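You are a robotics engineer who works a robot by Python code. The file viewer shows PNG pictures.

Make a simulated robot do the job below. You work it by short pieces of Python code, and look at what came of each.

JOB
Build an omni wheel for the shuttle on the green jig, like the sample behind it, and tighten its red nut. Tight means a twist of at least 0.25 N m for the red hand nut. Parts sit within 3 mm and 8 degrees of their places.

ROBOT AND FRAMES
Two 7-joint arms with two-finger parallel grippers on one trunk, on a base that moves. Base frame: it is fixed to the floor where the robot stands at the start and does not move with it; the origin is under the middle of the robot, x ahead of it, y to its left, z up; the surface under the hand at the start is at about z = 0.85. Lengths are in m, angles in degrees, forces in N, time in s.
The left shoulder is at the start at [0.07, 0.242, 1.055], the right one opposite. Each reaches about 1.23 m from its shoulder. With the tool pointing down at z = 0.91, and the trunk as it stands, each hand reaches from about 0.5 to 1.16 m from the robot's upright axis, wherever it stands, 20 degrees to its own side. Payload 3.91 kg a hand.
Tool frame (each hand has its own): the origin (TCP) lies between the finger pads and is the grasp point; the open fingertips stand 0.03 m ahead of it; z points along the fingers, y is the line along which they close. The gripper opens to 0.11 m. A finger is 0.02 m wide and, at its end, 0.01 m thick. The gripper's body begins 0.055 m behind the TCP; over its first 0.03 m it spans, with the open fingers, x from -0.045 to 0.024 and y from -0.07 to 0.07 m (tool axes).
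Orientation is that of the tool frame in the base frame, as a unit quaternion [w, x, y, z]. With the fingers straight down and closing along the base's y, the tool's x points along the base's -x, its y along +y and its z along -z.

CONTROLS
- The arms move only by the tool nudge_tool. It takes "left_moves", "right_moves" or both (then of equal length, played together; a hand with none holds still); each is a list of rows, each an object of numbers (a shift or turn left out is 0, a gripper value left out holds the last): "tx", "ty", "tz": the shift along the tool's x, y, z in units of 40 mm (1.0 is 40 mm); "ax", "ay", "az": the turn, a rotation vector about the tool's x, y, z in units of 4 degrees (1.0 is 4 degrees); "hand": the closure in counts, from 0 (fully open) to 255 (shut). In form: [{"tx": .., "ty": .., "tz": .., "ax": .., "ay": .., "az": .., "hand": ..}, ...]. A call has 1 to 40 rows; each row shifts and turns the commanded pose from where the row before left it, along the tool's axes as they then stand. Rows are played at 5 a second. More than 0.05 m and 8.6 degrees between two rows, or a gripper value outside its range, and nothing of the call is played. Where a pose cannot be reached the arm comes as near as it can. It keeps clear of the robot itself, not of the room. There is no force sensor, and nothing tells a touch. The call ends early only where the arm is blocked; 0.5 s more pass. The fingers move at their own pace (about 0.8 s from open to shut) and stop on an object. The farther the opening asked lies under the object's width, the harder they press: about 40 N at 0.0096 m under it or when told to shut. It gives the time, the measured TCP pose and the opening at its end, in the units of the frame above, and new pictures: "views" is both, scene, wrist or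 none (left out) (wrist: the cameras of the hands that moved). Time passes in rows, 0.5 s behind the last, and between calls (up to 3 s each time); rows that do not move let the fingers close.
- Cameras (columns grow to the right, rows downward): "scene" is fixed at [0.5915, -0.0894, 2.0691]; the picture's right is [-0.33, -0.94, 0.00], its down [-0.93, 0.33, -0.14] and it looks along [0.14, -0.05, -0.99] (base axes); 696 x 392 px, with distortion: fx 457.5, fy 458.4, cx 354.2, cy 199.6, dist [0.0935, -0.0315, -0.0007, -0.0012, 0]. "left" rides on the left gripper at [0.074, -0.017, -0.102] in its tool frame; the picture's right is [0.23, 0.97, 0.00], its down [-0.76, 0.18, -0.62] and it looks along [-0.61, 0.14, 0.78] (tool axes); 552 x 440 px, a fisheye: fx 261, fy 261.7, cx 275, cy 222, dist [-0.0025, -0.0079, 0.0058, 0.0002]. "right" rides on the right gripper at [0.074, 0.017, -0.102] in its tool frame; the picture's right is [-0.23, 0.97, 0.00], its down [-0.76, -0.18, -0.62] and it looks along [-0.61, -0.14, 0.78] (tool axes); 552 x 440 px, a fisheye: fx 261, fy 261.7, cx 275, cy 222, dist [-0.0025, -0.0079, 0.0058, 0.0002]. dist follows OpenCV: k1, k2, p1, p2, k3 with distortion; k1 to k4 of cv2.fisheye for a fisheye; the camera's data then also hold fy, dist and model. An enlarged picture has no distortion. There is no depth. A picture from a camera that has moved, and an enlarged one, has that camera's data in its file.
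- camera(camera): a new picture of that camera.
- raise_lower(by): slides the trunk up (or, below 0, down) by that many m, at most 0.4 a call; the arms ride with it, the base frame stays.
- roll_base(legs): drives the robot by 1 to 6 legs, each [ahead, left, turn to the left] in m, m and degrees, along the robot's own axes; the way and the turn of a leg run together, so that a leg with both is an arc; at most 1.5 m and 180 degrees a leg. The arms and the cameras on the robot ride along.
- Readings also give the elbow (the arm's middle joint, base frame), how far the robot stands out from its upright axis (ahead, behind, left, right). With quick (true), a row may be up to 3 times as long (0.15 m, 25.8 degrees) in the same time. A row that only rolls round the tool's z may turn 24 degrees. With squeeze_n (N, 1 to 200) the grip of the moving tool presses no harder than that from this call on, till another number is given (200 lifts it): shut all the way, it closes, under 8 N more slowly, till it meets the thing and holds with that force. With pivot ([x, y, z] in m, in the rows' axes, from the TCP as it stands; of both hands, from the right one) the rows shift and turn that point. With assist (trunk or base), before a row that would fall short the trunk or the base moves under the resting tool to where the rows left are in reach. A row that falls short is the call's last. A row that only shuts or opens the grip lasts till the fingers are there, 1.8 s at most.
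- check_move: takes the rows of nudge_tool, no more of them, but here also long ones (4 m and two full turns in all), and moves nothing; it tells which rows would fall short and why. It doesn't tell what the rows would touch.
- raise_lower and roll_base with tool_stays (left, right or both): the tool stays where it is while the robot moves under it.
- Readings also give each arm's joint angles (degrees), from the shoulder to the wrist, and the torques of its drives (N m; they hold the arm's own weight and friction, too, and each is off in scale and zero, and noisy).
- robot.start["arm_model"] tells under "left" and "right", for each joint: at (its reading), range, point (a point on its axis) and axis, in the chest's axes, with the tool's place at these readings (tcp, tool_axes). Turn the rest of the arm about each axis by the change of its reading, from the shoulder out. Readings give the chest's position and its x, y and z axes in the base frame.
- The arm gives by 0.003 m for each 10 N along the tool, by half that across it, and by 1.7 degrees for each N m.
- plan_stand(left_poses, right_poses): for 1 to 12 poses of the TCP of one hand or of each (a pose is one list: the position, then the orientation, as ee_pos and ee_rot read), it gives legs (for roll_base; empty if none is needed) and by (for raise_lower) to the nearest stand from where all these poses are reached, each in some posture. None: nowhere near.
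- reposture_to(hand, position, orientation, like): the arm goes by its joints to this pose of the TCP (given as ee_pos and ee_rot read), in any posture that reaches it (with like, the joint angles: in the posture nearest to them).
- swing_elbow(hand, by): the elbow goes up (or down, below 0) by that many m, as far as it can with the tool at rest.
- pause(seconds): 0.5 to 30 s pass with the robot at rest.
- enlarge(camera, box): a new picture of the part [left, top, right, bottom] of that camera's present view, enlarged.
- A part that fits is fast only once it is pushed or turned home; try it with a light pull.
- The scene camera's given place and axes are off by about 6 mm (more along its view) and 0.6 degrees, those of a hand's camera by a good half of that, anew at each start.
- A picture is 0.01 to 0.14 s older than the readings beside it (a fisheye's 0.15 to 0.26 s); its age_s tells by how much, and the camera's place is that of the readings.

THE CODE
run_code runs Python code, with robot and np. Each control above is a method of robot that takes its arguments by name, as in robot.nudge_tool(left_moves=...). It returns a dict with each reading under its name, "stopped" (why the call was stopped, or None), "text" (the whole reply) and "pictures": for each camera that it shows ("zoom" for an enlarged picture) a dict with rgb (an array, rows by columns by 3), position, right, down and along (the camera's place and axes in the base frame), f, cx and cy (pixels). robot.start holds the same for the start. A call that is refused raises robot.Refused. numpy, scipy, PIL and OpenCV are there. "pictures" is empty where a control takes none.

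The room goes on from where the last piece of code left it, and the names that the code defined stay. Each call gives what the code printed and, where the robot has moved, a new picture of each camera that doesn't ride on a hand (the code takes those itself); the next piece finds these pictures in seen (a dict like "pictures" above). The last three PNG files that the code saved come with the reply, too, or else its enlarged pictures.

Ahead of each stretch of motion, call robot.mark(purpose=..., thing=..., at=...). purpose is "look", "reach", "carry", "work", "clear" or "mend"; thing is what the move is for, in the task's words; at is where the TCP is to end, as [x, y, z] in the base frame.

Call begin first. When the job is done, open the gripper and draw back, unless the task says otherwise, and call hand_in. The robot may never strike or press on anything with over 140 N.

Request:
begin()

```text
The code runs in /workdir/runs/start0.
t: 0.0
left_ee_pos: [0.8513, 0.1128, 1.2282]
left_ee_rot: [0.0, 0.0, 1.0, 0.0]
left_grip_width: 0.1101
left_joint angles: [106.2, 26.9, -74.1, 76.4, 99.3, -115.3, 53.6]
left_joint torques: [67.26, -2.17, 11.67, 0.31, 0.15, -0.08, -0.07]
left_elbow: [0.547, 0.4558, 1.2029]
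right_ee_pos: [0.5197, -0.5858, 1.2148]
right_ee_rot: [0.001, 0.0, 1.0, 0.0]
right_grip_width: 0.1098
right_joint angles: [11.3, 108.3, 15.9, 110.0, 117.4, -107.9, 25.1]
right_joint torques: [15.09, 38.73, 11.38, -4.62, 0.4, -0.42, -0.3]
right_elbow: [0.0711, -0.7564, 1.2355]
trunk travel left (down, up): [-0.5, 0.44]
robot x, y, heading: [0.0015, -0.0024, -0.0]
stands out: [0.917, 0.27, 0.547, 0.849]
chest position: [0.0082, -0.0028, 1.0545]
chest axes: [[1.0, 0.0, -0.008], [0.0, 1.0, 0.0031], [0.008, -0.0031, 1.0]]
at 0 s; pictures: scene
```

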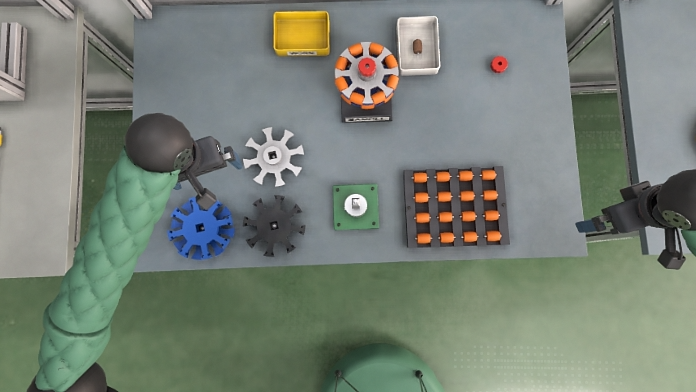

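```python
import numpy as np
from PIL import Image
print(robot.start.keys())
print(robot.start['text'])
print(robot.start['arm_model'])
s=robot.start['pictures']['scene']
print({k:v for k,v in s.items() if k!='rgb'})
def save(p,name,scale=1):
    im=Image.fromarray(p['rgb'])
    if scale!=1: im=im.resize((int(im.width*scale),int(im.height*scale)),Image.LANCZOS)
    im.save(name)
z1=robot.enlarge(camera='scene',box=[310,20,430,130])['pictures']['zoom']; save(z1,'z1.png')
z2=robot.enlarge(camera='scene',box=[160,115,320,270])['pictures']['zoom']; save(z2,'z2.png')
z3=robot.enlarge(camera='scene',box=[320,150,520,260])['pictures']['zoom']; save(z3,'z3.png')
print({k:v for k,v in z1.items() if k!='rgb'}, z1['rgb'].shape)
```

```text
dict_keys(['stopped', 'text', 't', 'left_ee_pos', 'left_ee_rot', 'left_grip_width', 'left_joint angles', 'left_joint torques', 'left_elbow', 'right_ee_pos', 'right_ee_rot', 'right_grip_width', 'right_joint angles', 'right_joint torques', 'right_elbow', 'trunk travel left (down, up)', 'robot x, y, heading', 'stands out', 'chest position', 'chest axes', 'pictures', 'arm_model'])
t: 0.0
left_ee_pos: [0.8513, 0.1128, 1.2282]
left_ee_rot: [0.0, 0.0, 1.0, 0.0]
left_grip_width: 0.1101
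left_joint angles: [106.2, 26.9, -74.1, 76.4, 99.3, -115.3, 53.6]
left_joint torques: [67.26, -2.17, 11.67, 0.31, 0.15, -0.08, -0.07]
left_elbow: [0.547, 0.4558, 1.2029]
right_ee_pos: [0.5197, -0.5858, 1.2148]
right_ee_rot: [0.001, 0.0, 1.0, 0.0]
right_grip_width: 0.1098
right_joint angles: [11.3, 108.3, 15.9, 110.0, 117.4, -107.9, 25.1]
right_joint torques: [15.09, 38.73, 11.38, -4.62, 0.4, -0.42, -0.3]
right_elbow: [0.0711, -0.7564, 1.2355]
trunk travel left (down, up): [-0.5, 0.44]
robot x, y, heading: [0.0015, -0.0024, -0.0]
stands out: [0.917, 0.27, 0.547, 0.849]
chest position: [0.0082, -0.0028, 1.0545]
chest axes: [[1.0, 0.0, -0.008], [0.0, 1.0, 0.0031], [0.008, -0.0031, 1.0]]
{'left': {'at': [106.21, 26.93, -74.11, 76.36, 99.35, -115.29, 53.55], 'range': [[-66.0, 170.0], [-23.0, 147.0], [-147.0, 147.0], [2.0, 144.0], [-164.0, 164.0], [-115.0, 115.0], [-172.0, 172.0]], 'point': [[0.0616, 0.1591, 0.0007], [0.0616, 0.2457, 0.0005], [0.2002, 0.3193, 0.0417], [0.5361, 0.4593, 0.1525], [0.6487, 0.3673, 0.2283], [0.8288, 0.1211, 0.3773], [0.8297, 0.1208, 0.3223]], 'axis': [[0.0, -1.0, 0.0031], [-0.2867, 0.0029, 0.958], [-0.8541, -0.4536, -0.2543], [0.3946, -0.2468, -0.8851], [-0.5306, 0.7252, -0.4388], [-0.8043, -0.5942, -0.0093], [-0.0151, 0.0048, 0.9999]], 'slides': [False, False, False, False, False, False, False], 'tcp': [0.8317, 0.1202, 0.1873], 'tool_axes': [[-0.9999, -0.0001, -0.0151], [0.0, 1.0, -0.0048], [0.0151, -0.0048, -0.9999]]}, 'right': {'at': [11.29, 108.31, 15.94, 109.97, 117.35, -107.86, 25.12], 'range': [[-66.0, 170.0], [-23.0, 147.0], [-147.0, 147.0], [2.0, 144.0], [-164.0, 164.0], [-115.0, 115.0], [-172.0, 172.0]], 'point': [[0.0616, -0.1526, 0.0017], [0.0616, -0.2393, 0.002], [0.0512, -0.3931, 0.0523], [0.0599, -0.7489, 0.1866], [0.2058, -0.716, 0.2539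], [0.4967, -0.5781, 0.3617], [0.4975, -0.5784, 0.3067]], 'axis': [[0.0, -1.0, 0.0031], [-0.979, -0.0006, -0.2037], [-0.064, -0.9484, 0.3105], [-0.4547, 0.3047, 0.8369], [0.8568, 0.4063, 0.3176], [0.425, -0.9051, 0.0114], [0.0153, -0.0055, -0.9999]], 'slides': [False, False, False, False, False, False, False], 'tcp': [0.4996, -0.5791, 0.1717], 'tool_axes': [[-0.9999, -0.0006, -0.0153], [-0.0005, 1.0, -0.0055], [0.0153, -0.0055, -0.9999]]}}
{'position': array([ 0.5915, -0.0894,  2.0691]), 'right': array([-0.3316, -0.9434,  0.    ]), 'down': array([-0.9336,  0.3281, -0.144 ]), 'along': array([ 0.1359, -0.0478, -0.9896]), 'f': 457.5, 'cx': 354.2, 'cy': 199.6, 'fy': 458.4, 'dist': array([ 0.0935, -0.0315, -0.0007, -0.0012,  0.    ]), 'model': 'radial', 'age_s': 0.047}
{'position': array([ 0.5915, -0.0894,  2.0691]), 'right': array([-0.3316, -0.9434,  0.    ]), 'down': array([-0.9336,  0.3281, -0.144 ]), 'along': array([ 0.1359, -0.0478, -0.9896]), 'f': 1655.9, 'cx': 290.9, 'cy': 639.5, 'age_s': 0.047} (390, 696, 3)
at 0 s; pictures: z1.png, z2.png, z3.png
```

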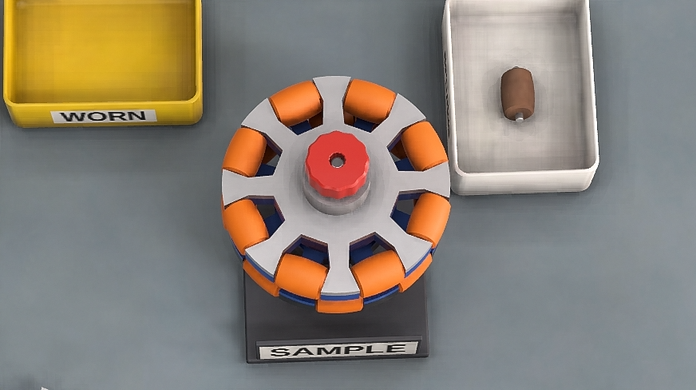

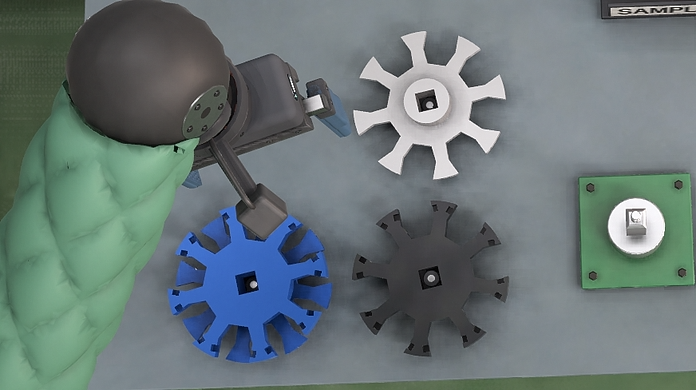

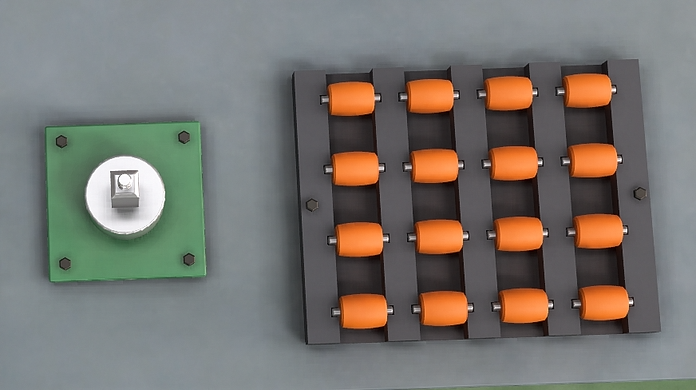

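```python
def zoom(box,name,cam='scene',scale=1):
    p=robot.enlarge(camera=cam,box=box)['pictures']['zoom']; save(p,name,scale); return p
zs=zoom([310,40,426,105],'z1.png',scale=1.7)
zb=zoom([145,195,261,260],'z2.png',scale=1.7)
zk=zoom([218,193,334,258],'z3.png',scale=1.7)
```

```text
at 0 s; pictures: z1.png, z2.png, z3.png
```

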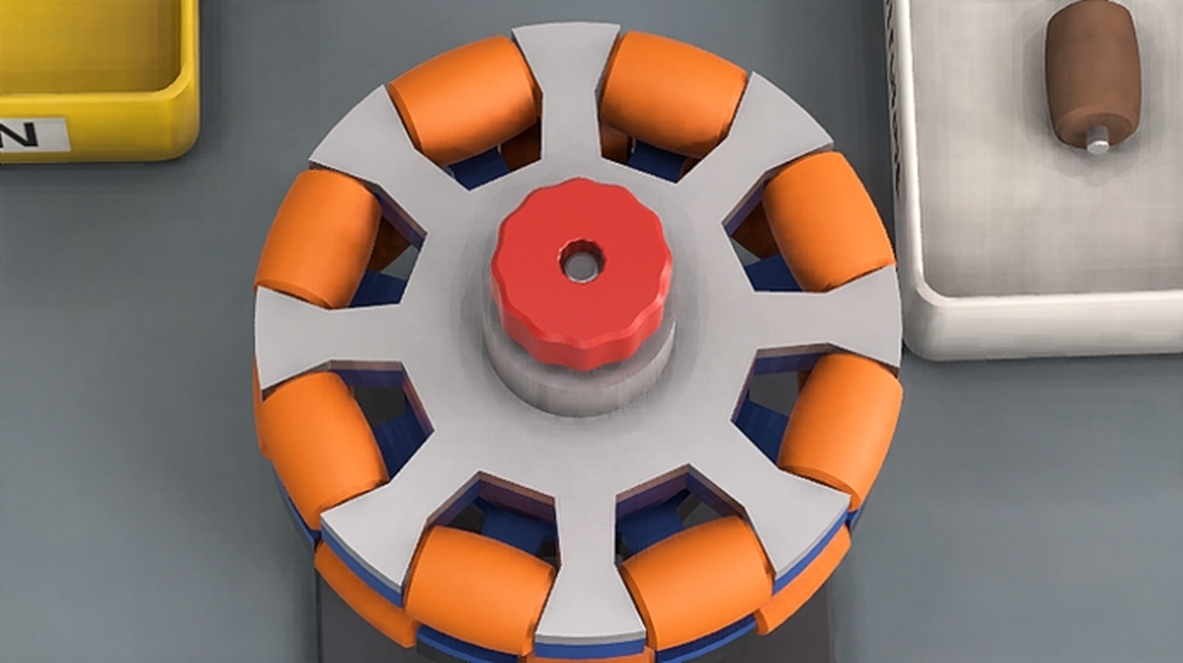

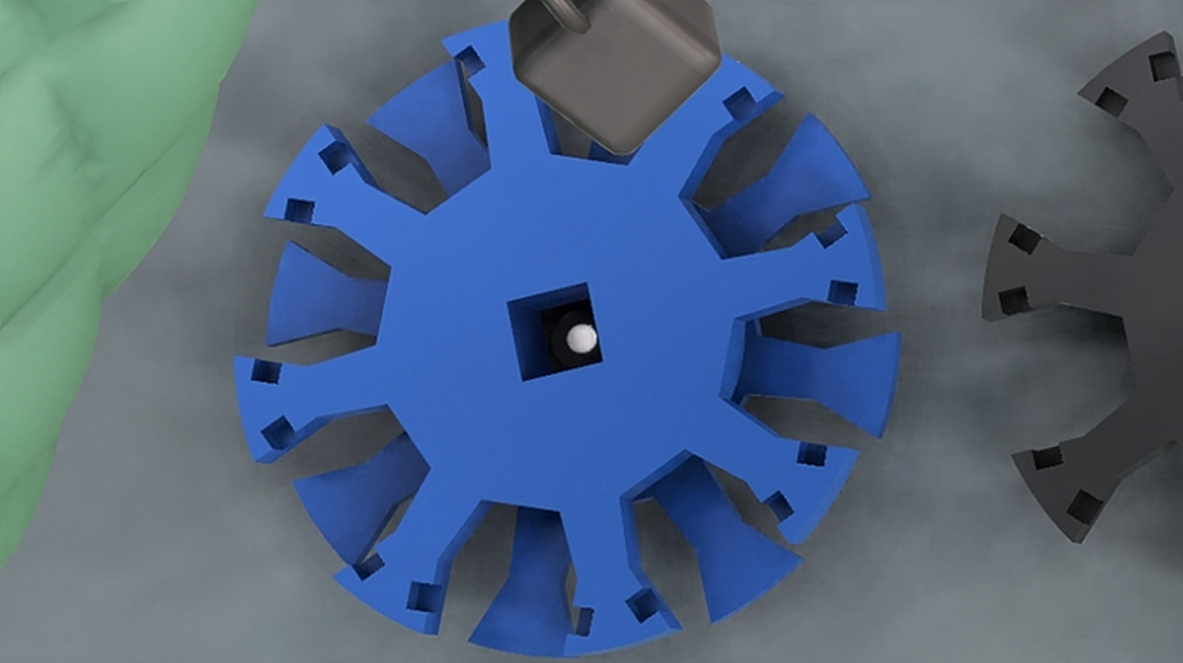

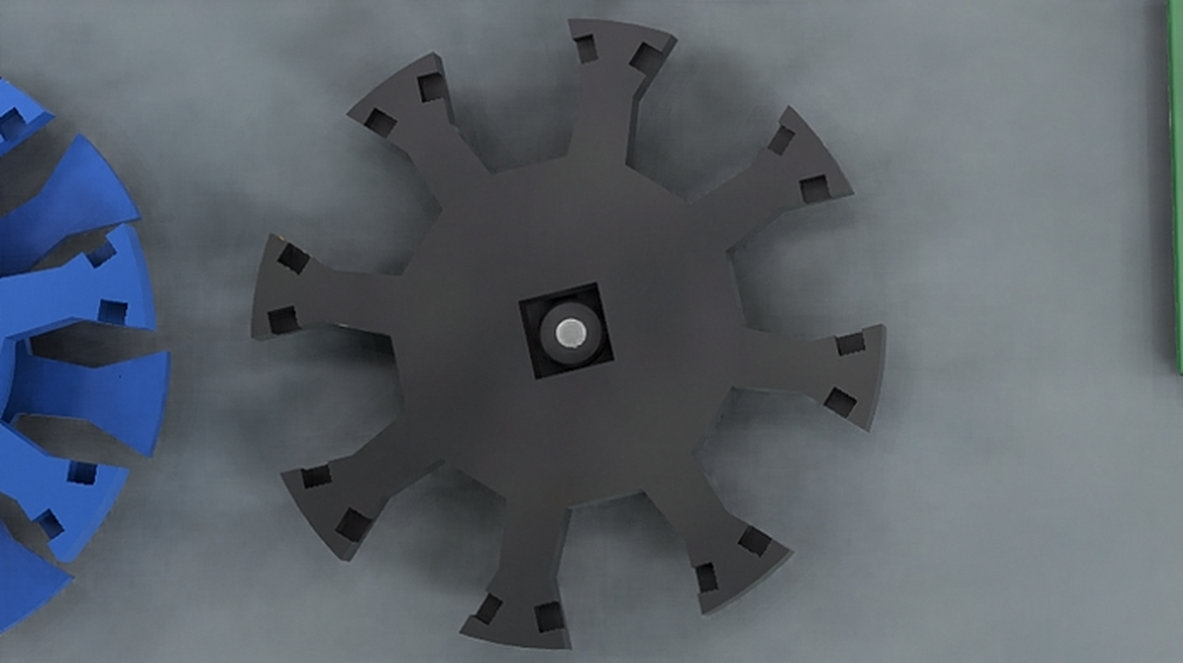

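```python
zj=zoom([298,175,414,240],'z1.png',scale=1.7)
zw=zoom([215,124,331,189],'z2.png',scale=1.7)
zn=zoom([441,32,557,97],'z3.png',scale=1.7)
```

```text
at 0 s; pictures: z1.png, z2.png, z3.png
```

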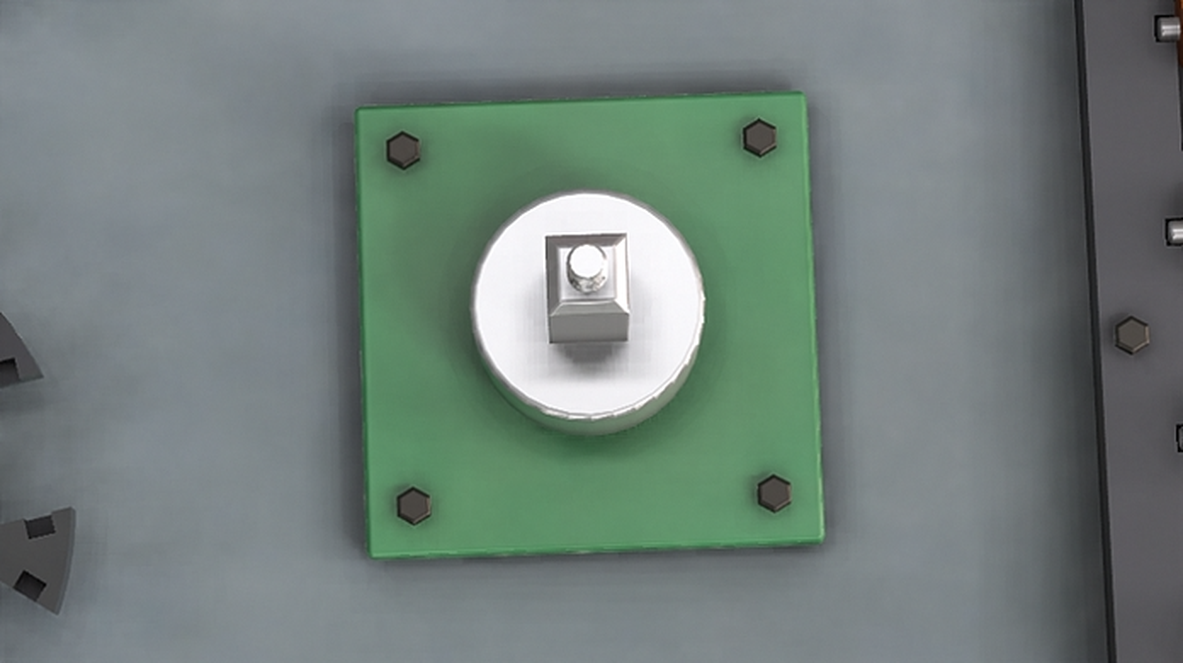

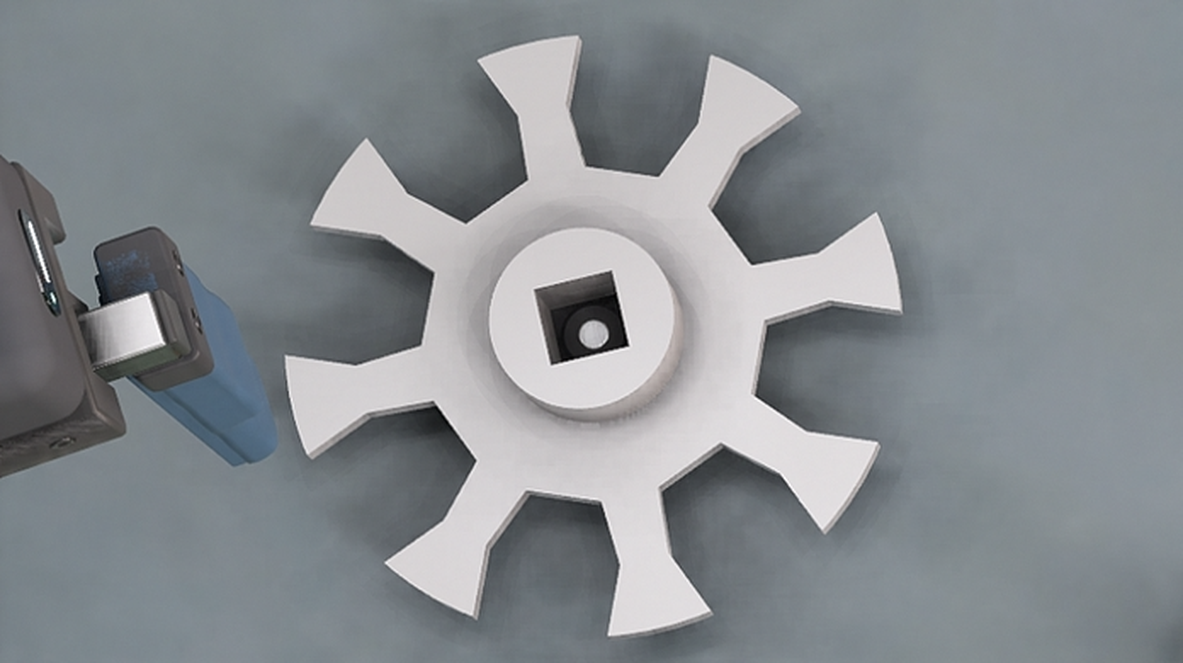

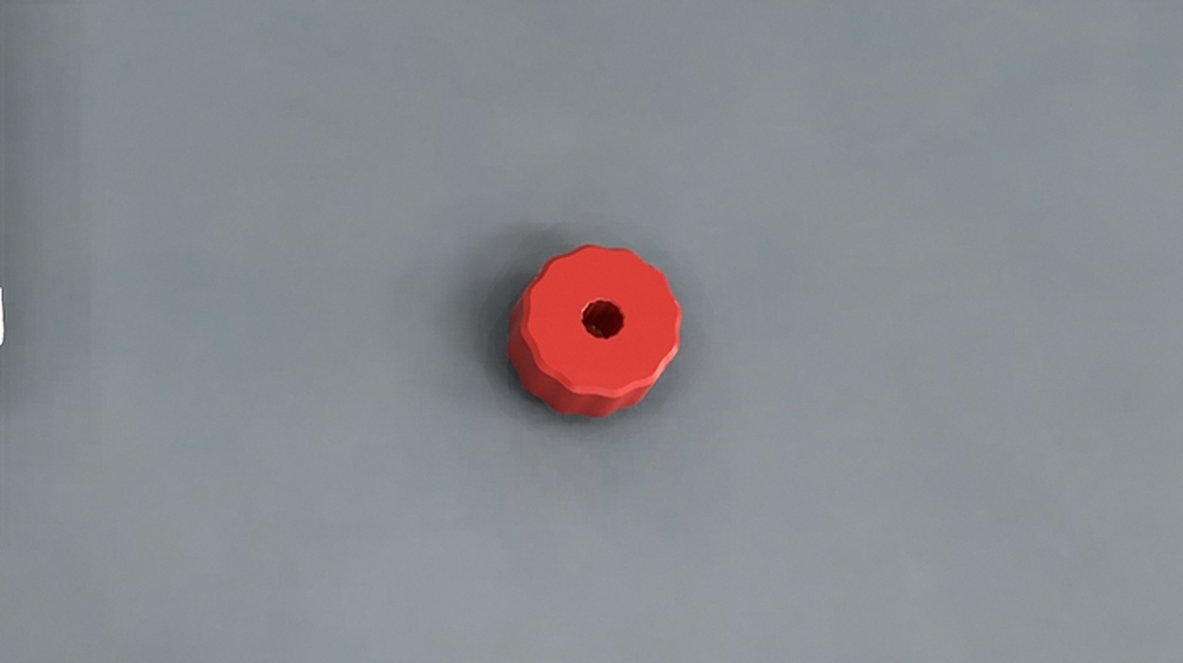

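```python
pl=robot.camera(camera='left')['pictures']['left']; save(pl,'z1.png',2)
pr=robot.camera(camera='right')['pictures']['right']; save(pr,'z2.png',2)
print({k:v for k,v in pl.items() if k!='rgb'})
print({k:v for k,v in pr.items() if k!='rgb'})
```

```text
{'position': array([0.7772, 0.0956, 1.3298]), 'right': array([-2.291e-01,  9.734e-01, -3.000e-04]), 'down': array([0.7619, 0.1795, 0.6224]), 'along': array([ 0.6058,  0.1423, -0.7827]), 'f': 261.0, 'cx': 275.0, 'cy': 222.0, 'fy': 261.7, 'dist': array([-0.0025, -0.0079,  0.0058,  0.0002]), 'model': 'fisheye', 'age_s': 0.234}
{'position': array([ 0.4442, -0.5711,  1.3149]), 'right': array([ 2.265e-01,  9.740e-01, -7.000e-04]), 'down': array([ 0.7631, -0.177 ,  0.6215]), 'along': array([ 0.6053, -0.1413, -0.7834]), 'f': 261.0, 'cx': 275.0, 'cy': 222.0, 'fy': 261.7, 'dist': array([-0.0025, -0.0079,  0.0058,  0.0002]), 'model': 'fisheye', 'age_s': 0.246}
at 0 s; pictures: z1.png, z2.png
```

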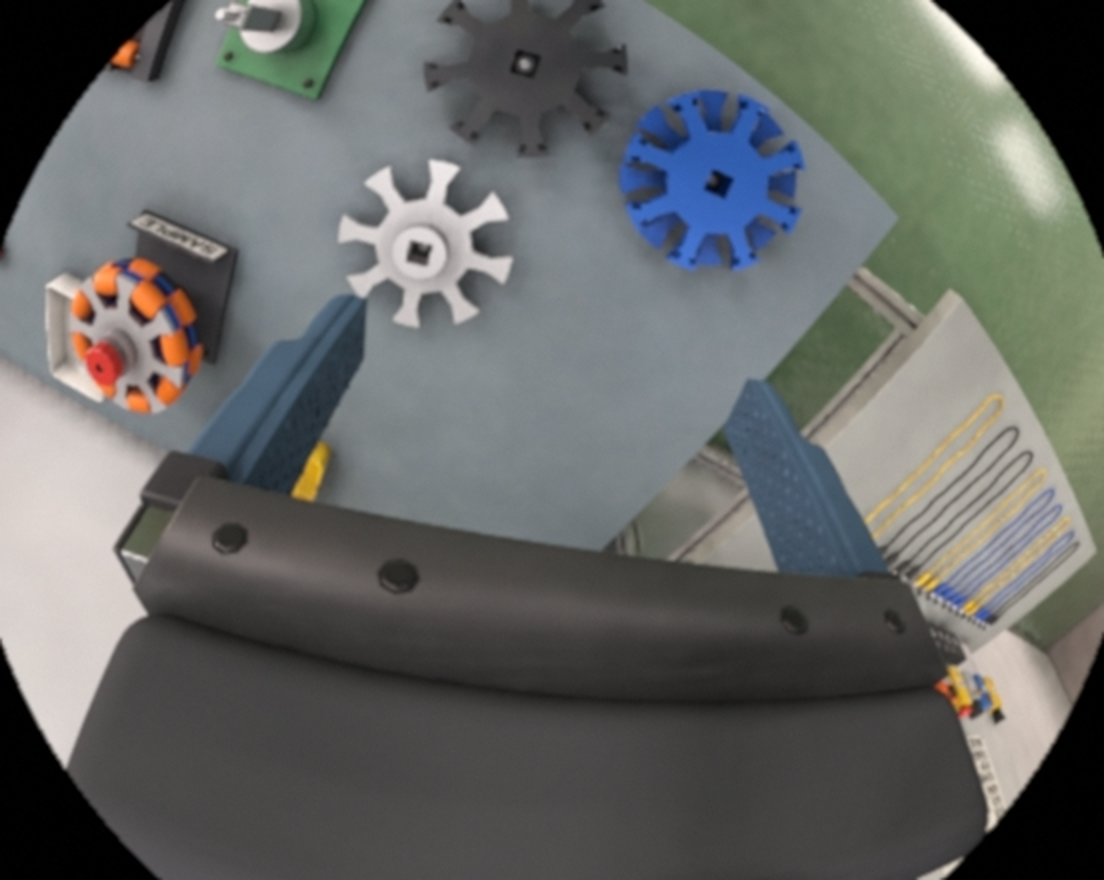

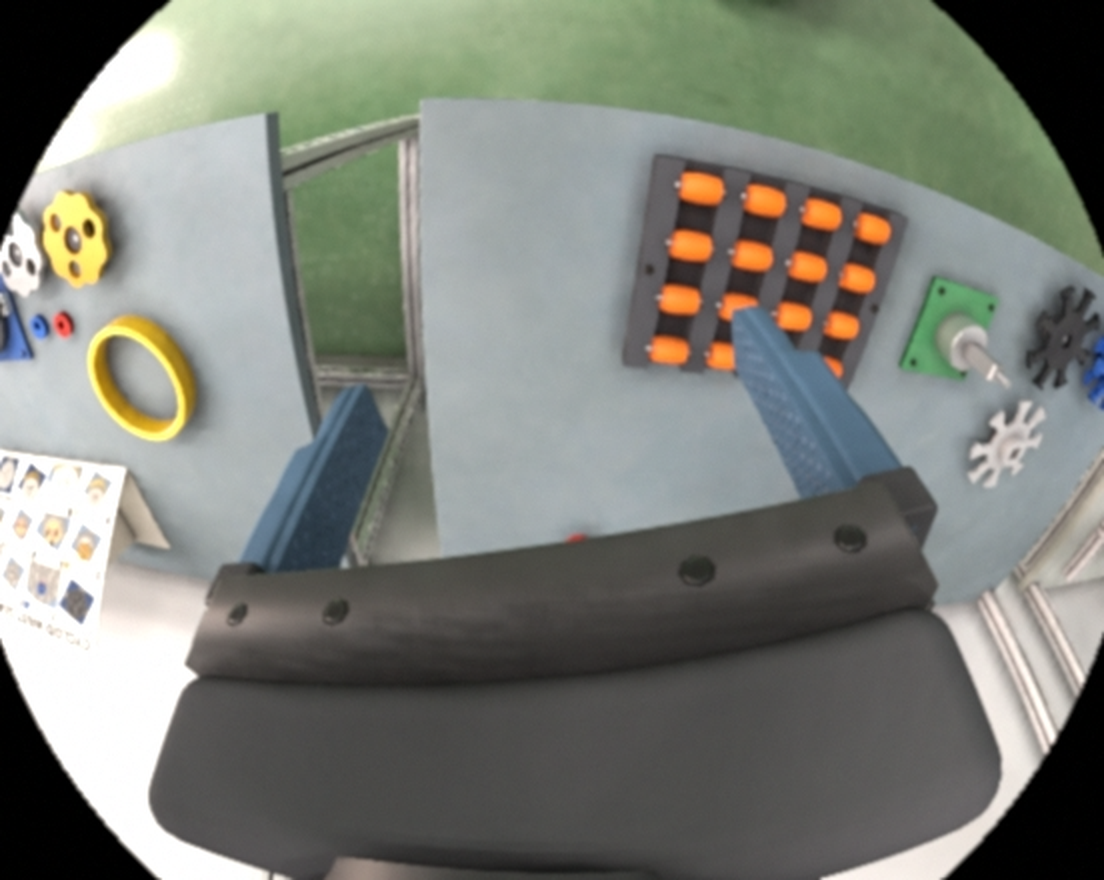

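```python
a=zoom([10,95,130,215],'z1.png',cam='left',scale=2)
b=zoom([95,0,195,60],'z2.png',cam='left',scale=2)
c=zoom([440,125,540,205],'z3.png',cam='right',scale=2)
for p in (a,b,c): print({k:v for k,v in p.items() if k!='rgb'},p['rgb'].shape)
```

```text
{'position': array([0.7772, 0.0956, 1.3298]), 'right': array([-2.291e-01,  9.734e-01, -3.000e-04]), 'down': array([0.7619, 0.1795, 0.6224]), 'along': array([ 0.6058,  0.1423, -0.7827]), 'f': 261.0, 'cx': 559.7, 'cy': 559.7, 'age_s': 0.234} (552, 552, 3)
{'position': array([0.7772, 0.0956, 1.3298]), 'right': array([-2.291e-01,  9.734e-01, -3.000e-04]), 'down': array([0.7619, 0.1795, 0.6224]), 'along': array([ 0.6058,  0.1423, -0.7827]), 'f': 639.1, 'cx': 787.1, 'cy': 997.7, 'age_s': 0.234} (552, 552, 3)
{'position': array([ 0.4442, -0.5711,  1.3149]), 'right': array([ 2.265e-01,  9.740e-01, -7.000e-04]), 'down': array([ 0.7631, -0.177 ,  0.6215]), 'along': array([ 0.6053, -0.1413, -0.7834]), 'f': 528.4, 'cx': -388.8, 'cy': 467.5, 'age_s': 0.246} (552, 552, 3)
at 0 s; pictures: z1.png, z2.png, z3.png
```

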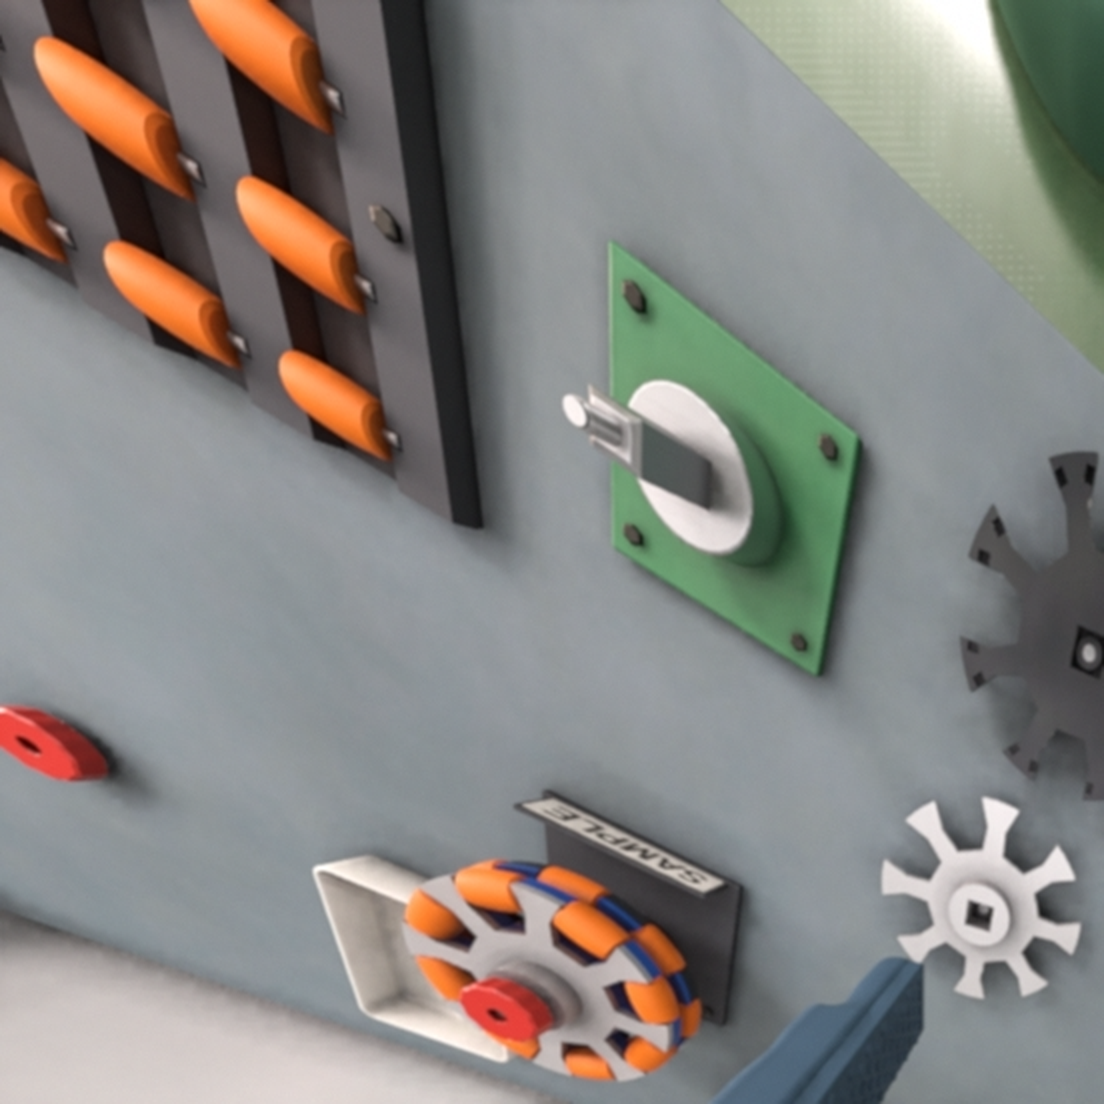

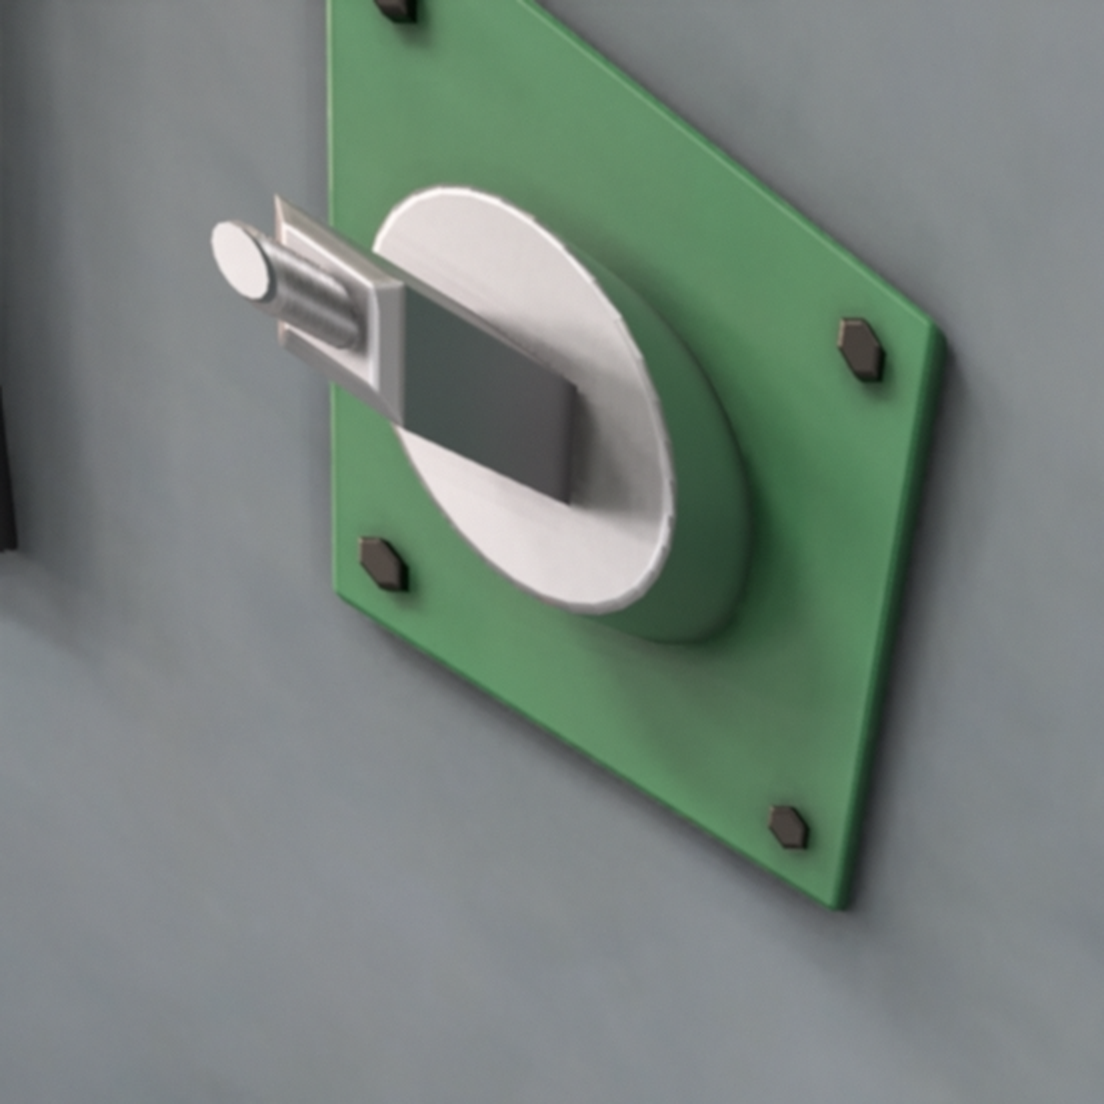

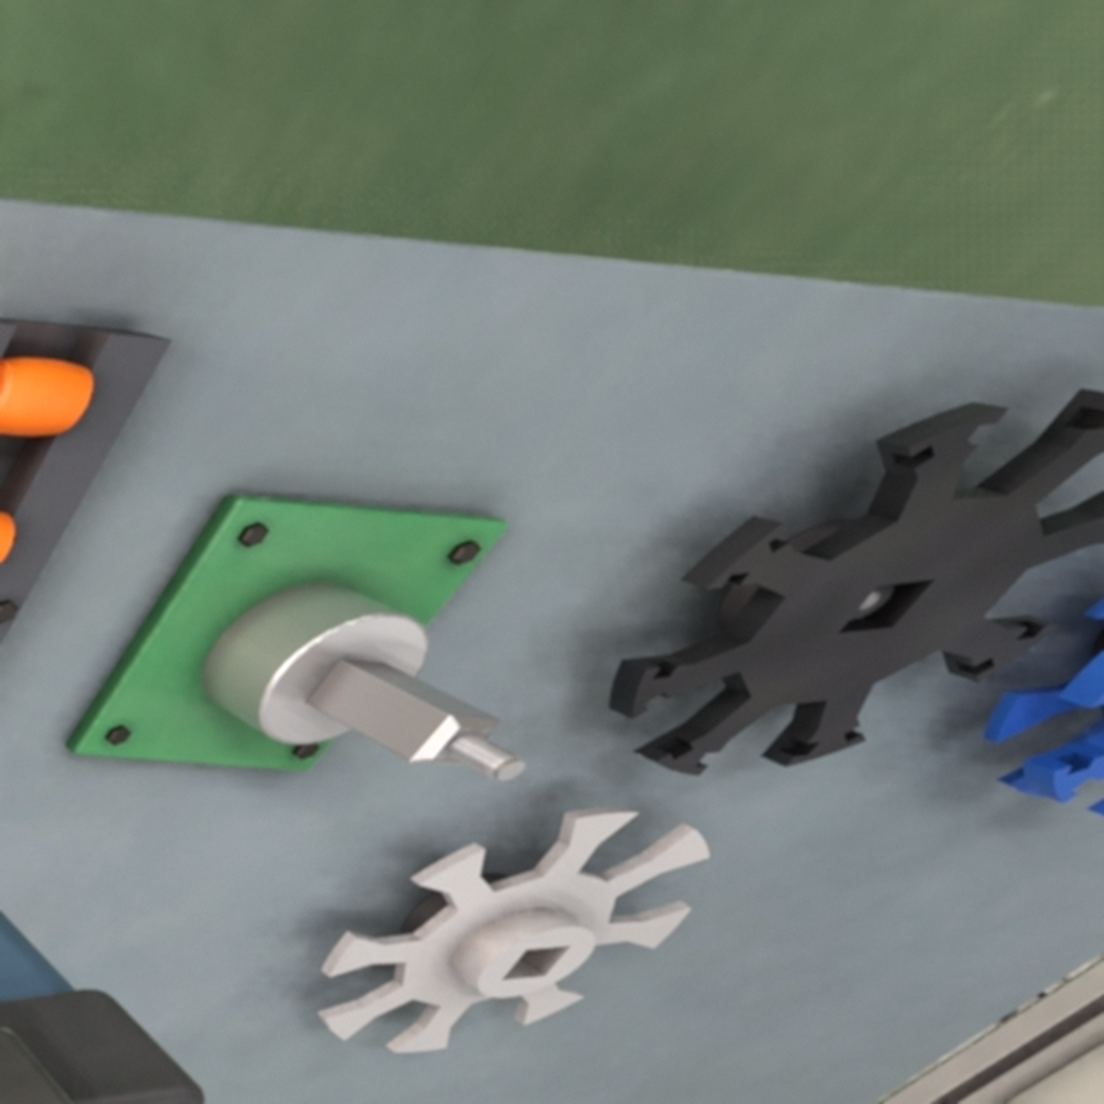

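```python
import cv2, pickle
from scipy.spatial.transform import Rotation as Rot
from scipy.optimize import least_squares
from scipy import ndimage as ndi
from PIL import ImageDraw
np.set_printoptions(precision=4,suppress=True,linewidth=160)
def q2R(q): return Rot.from_quat([q[1],q[2],q[3],q[0]]).as_matrix()
def camR(p):
    R=np.array([p['right'],p['down'],p['along']]).T
    U,_,Vt=np.linalg.svd(R); return U@Vt
RAW={'scene':s,'left':pl,'right':pr}
def proj_c(p,Xc):
    Xc=np.atleast_2d(Xc)
    m=p.get('model')
    x=Xc[:,0]/Xc[:,2]; y=Xc[:,1]/Xc[:,2]
    if m=='fisheye':
        r=np.hypot(Xc[:,0],Xc[:,1]); th=np.arctan2(r,Xc[:,2]); k=p['dist']
        td=th*(1+k[0]*th**2+k[1]*th**4+k[2]*th**6+k[3]*th**8)
        x=Xc[:,0]/r*td; y=Xc[:,1]/r*td
    elif m=='radial':
        k1,k2,p1,p2,k3=p['dist']; r2=x*x+y*y; f=1+k1*r2+k2*r2**2+k3*r2**3
        x,y=x*f+2*p1*x*y+p2*(r2+2*x*x), y*f+p1*(r2+2*y*y)+2*p2*x*y
    return np.c_[p['f']*x+p['cx'],p.get('fy',p['f'])*y+p['cy']]
def proj0(p,X): return proj_c(p,(np.atleast_2d(X)-p['position'])@camR(p))
def ray0(p,uv):
    uv=np.atleast_2d(uv).astype(float)
    d=np.c_[(uv[:,0]-p['cx'])/p['f'],(uv[:,1]-p['cy'])/p['f'],np.ones(len(uv))]
    d=d@camR(p).T; return d/np.linalg.norm(d,axis=1)[:,None]
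def onz0(p,uv,z):
    d=ray0(p,uv); return p['position']+d*((z-p['position'][2])/d[:,2])[:,None]
a=zoom([35,125,105,205],'z1.png',cam='left',scale=2)
b=zoom([210,0,320,85],'z2.png',cam='left',scale=2)
c=zoom([305,40,405,140],'z3.png',cam='left',scale=2)
for p in (a,b,c): print(p['f'],p['cx'],p['cy'],p['rgb'].shape)
```

```text
829.5 1187.4 546.9 (552, 552, 3)
918.9 326.7 1083.1 (552, 552, 3)
895.6 -79.6 843.6 (552, 552, 3)
at 0 s; pictures: z1.png, z2.png, z3.png
```

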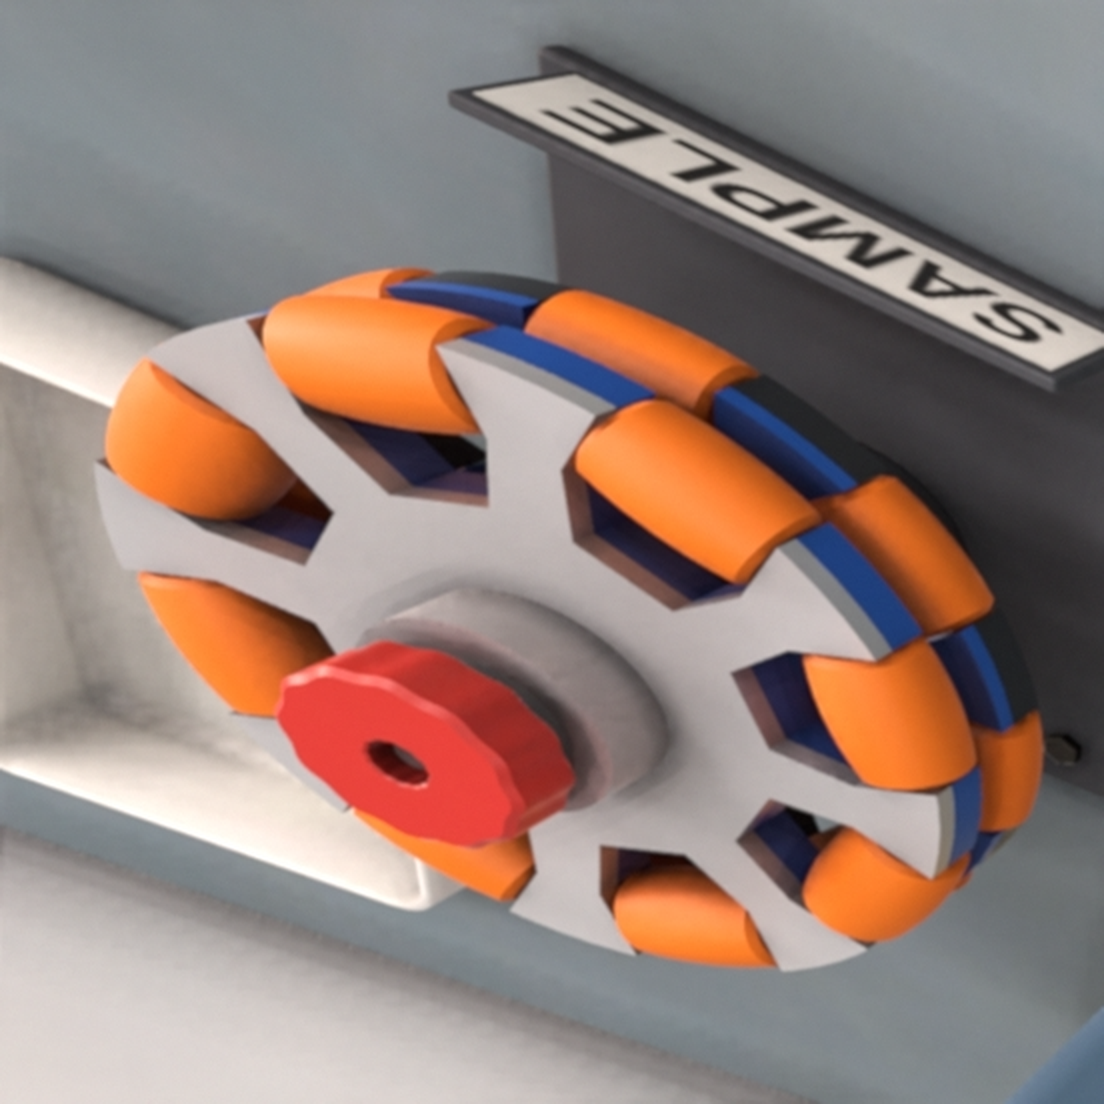

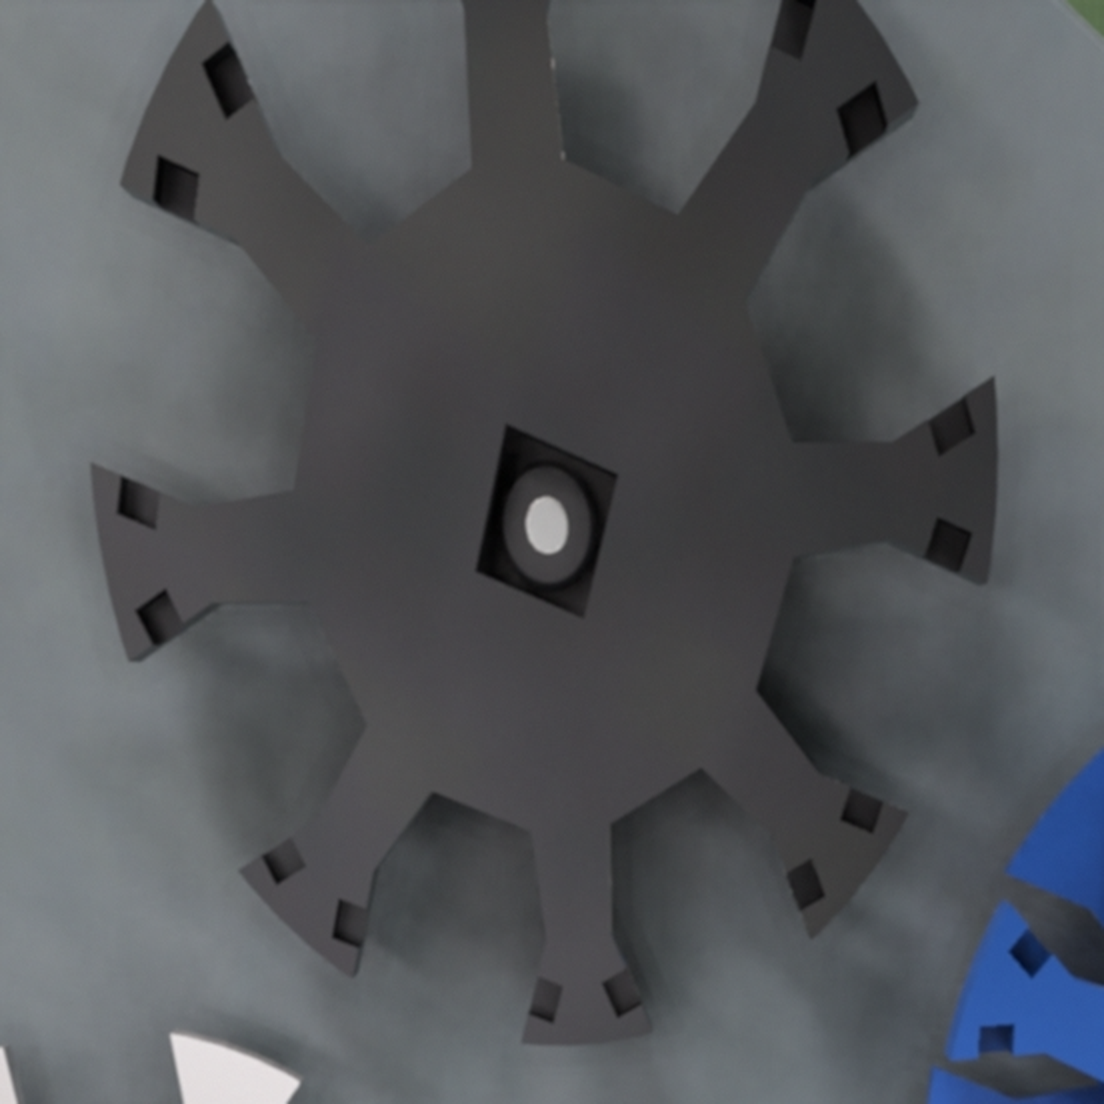

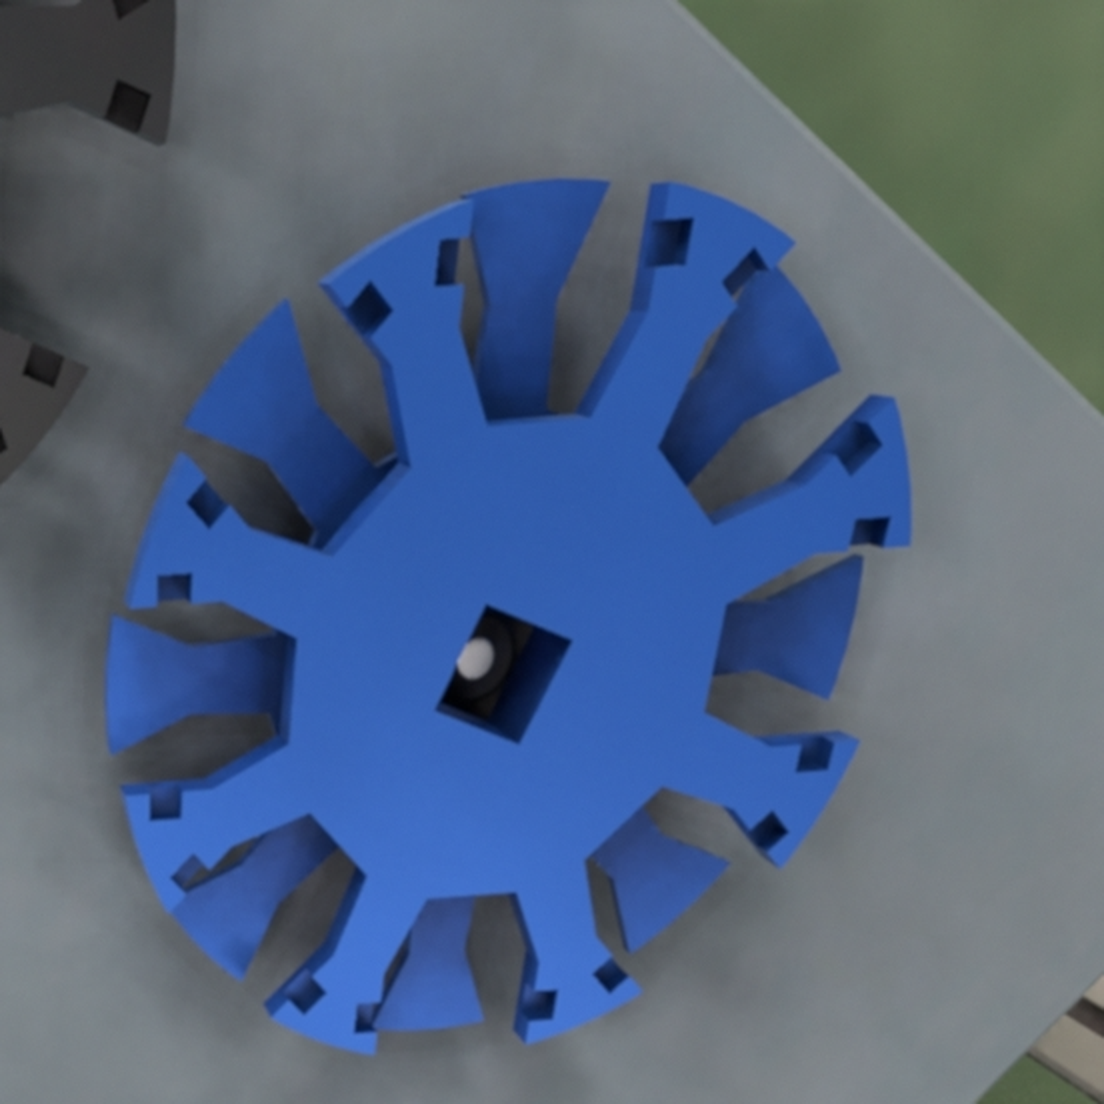

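```python
def toolpose(r,h): return q2R(r[h+'_ee_rot']),np.array(r[h+'_ee_pos'],float)
st=robot.start
def zoom_at(cam,X,f=None,half=None,name=None,scale=2):
    # zoom centred on a base-frame point
    raw=robot.camera(camera=cam)['pictures'][cam]
    uv=proj0(raw,X)[0]
    if cam=='scene': hw,hh=(half or 58),(half or 58)*0.56
    else: hw=hh=half or 46
    H,W=raw['rgb'].shape[:2]
    box=[max(0,uv[0]-hw),max(0,uv[1]-hh),min(W,uv[0]+hw),min(H,uv[1]+hh)]
    r=robot.enlarge(camera=cam,box=[int(round(v)) for v in box])
    p=r['pictures']['zoom']; p['cam']=cam
    if name: save(p,name,scale)
    return p
def draw(p,polys,name,scale=2,projf=None,pts=None,gamma=1.0):
    projf=projf or proj0
    rgb=p['rgb']
    if gamma!=1: rgb=(255*(rgb/255.)**gamma).astype(np.uint8)
    im=Image.fromarray(rgb); im=im.resize((int(im.width*scale),int(im.height*scale)),Image.BICUBIC)
    d=ImageDraw.Draw(im)
    for P in polys:
        uv=(projf(p,np.array(P))+0.5)*scale-0.5
        if len(uv)==1: d.ellipse([uv[0,0]-2,uv[0,1]-2,uv[0,0]+2,uv[0,1]+2],outline=(255,255,0))
        else: d.line([tuple(x) for x in uv],fill=(255,255,0),width=1)
    if pts is not None:
        for u in (np.array(pts)+0.5)*scale-0.5: d.ellipse([u[0]-1,u[1]-1,u[0]+1,u[1]+1],fill=(255,0,255))
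    if name: im.save(name)
    return im
def mosaic(ims,name,cols=2):
    w=max(i.width for i in ims); h=max(i.height for i in ims); rows=(len(ims)+cols-1)//cols
    M=Image.new('RGB',(w*cols,h*rows))
    for k,i in enumerate(ims): M.paste(i,((k%cols)*w,(k//cols)*h))
    M.save(name)
FP={}
for h,nm in (('left','z1.png'),('right','z2.png')):
    R,t=toolpose(st,h); ims=[]
    for sg in (-1,1):
        w=0.055*sg
        p=zoom_at(h,t+R@np.array([0,w,0.012]),half=55); FP[h,sg]=p
        P=[[[-.01,w,-.02],[-.01,w,.03],[.01,w,.03],[.01,w,-.02]],[[.01,w,.03],[.01,w+.01*sg,.03],[.01,w+.01*sg,0.0]]]
        ims.append(draw(p,[t+np.array(x)@R.T for x in P],None,scale=1.5,gamma=0.7))
        print(h,sg,p['f'])
    mosaic(ims,nm)
    raw=RAW[h]; print(h,'cam in tool',R.T@(raw['position']-t), R.T@camR(raw))
```

```text
left -1 1008.9
left 1 1099.5
left cam in tool [ 0.0741 -0.0172 -0.1016] [[ 0.2291 -0.7619 -0.6059]
 [ 0.9734  0.1795  0.1423]
 [ 0.0003 -0.6224  0.7827]]
right -1 1111.7
right 1 993.4
right cam in tool [ 0.0753  0.0147 -0.1003] [[-0.2265 -0.7644 -0.6037]
 [ 0.974  -0.177  -0.1413]
 [ 0.0011 -0.62    0.7846]]
at 0 s; pictures: z1.png, z2.png
```

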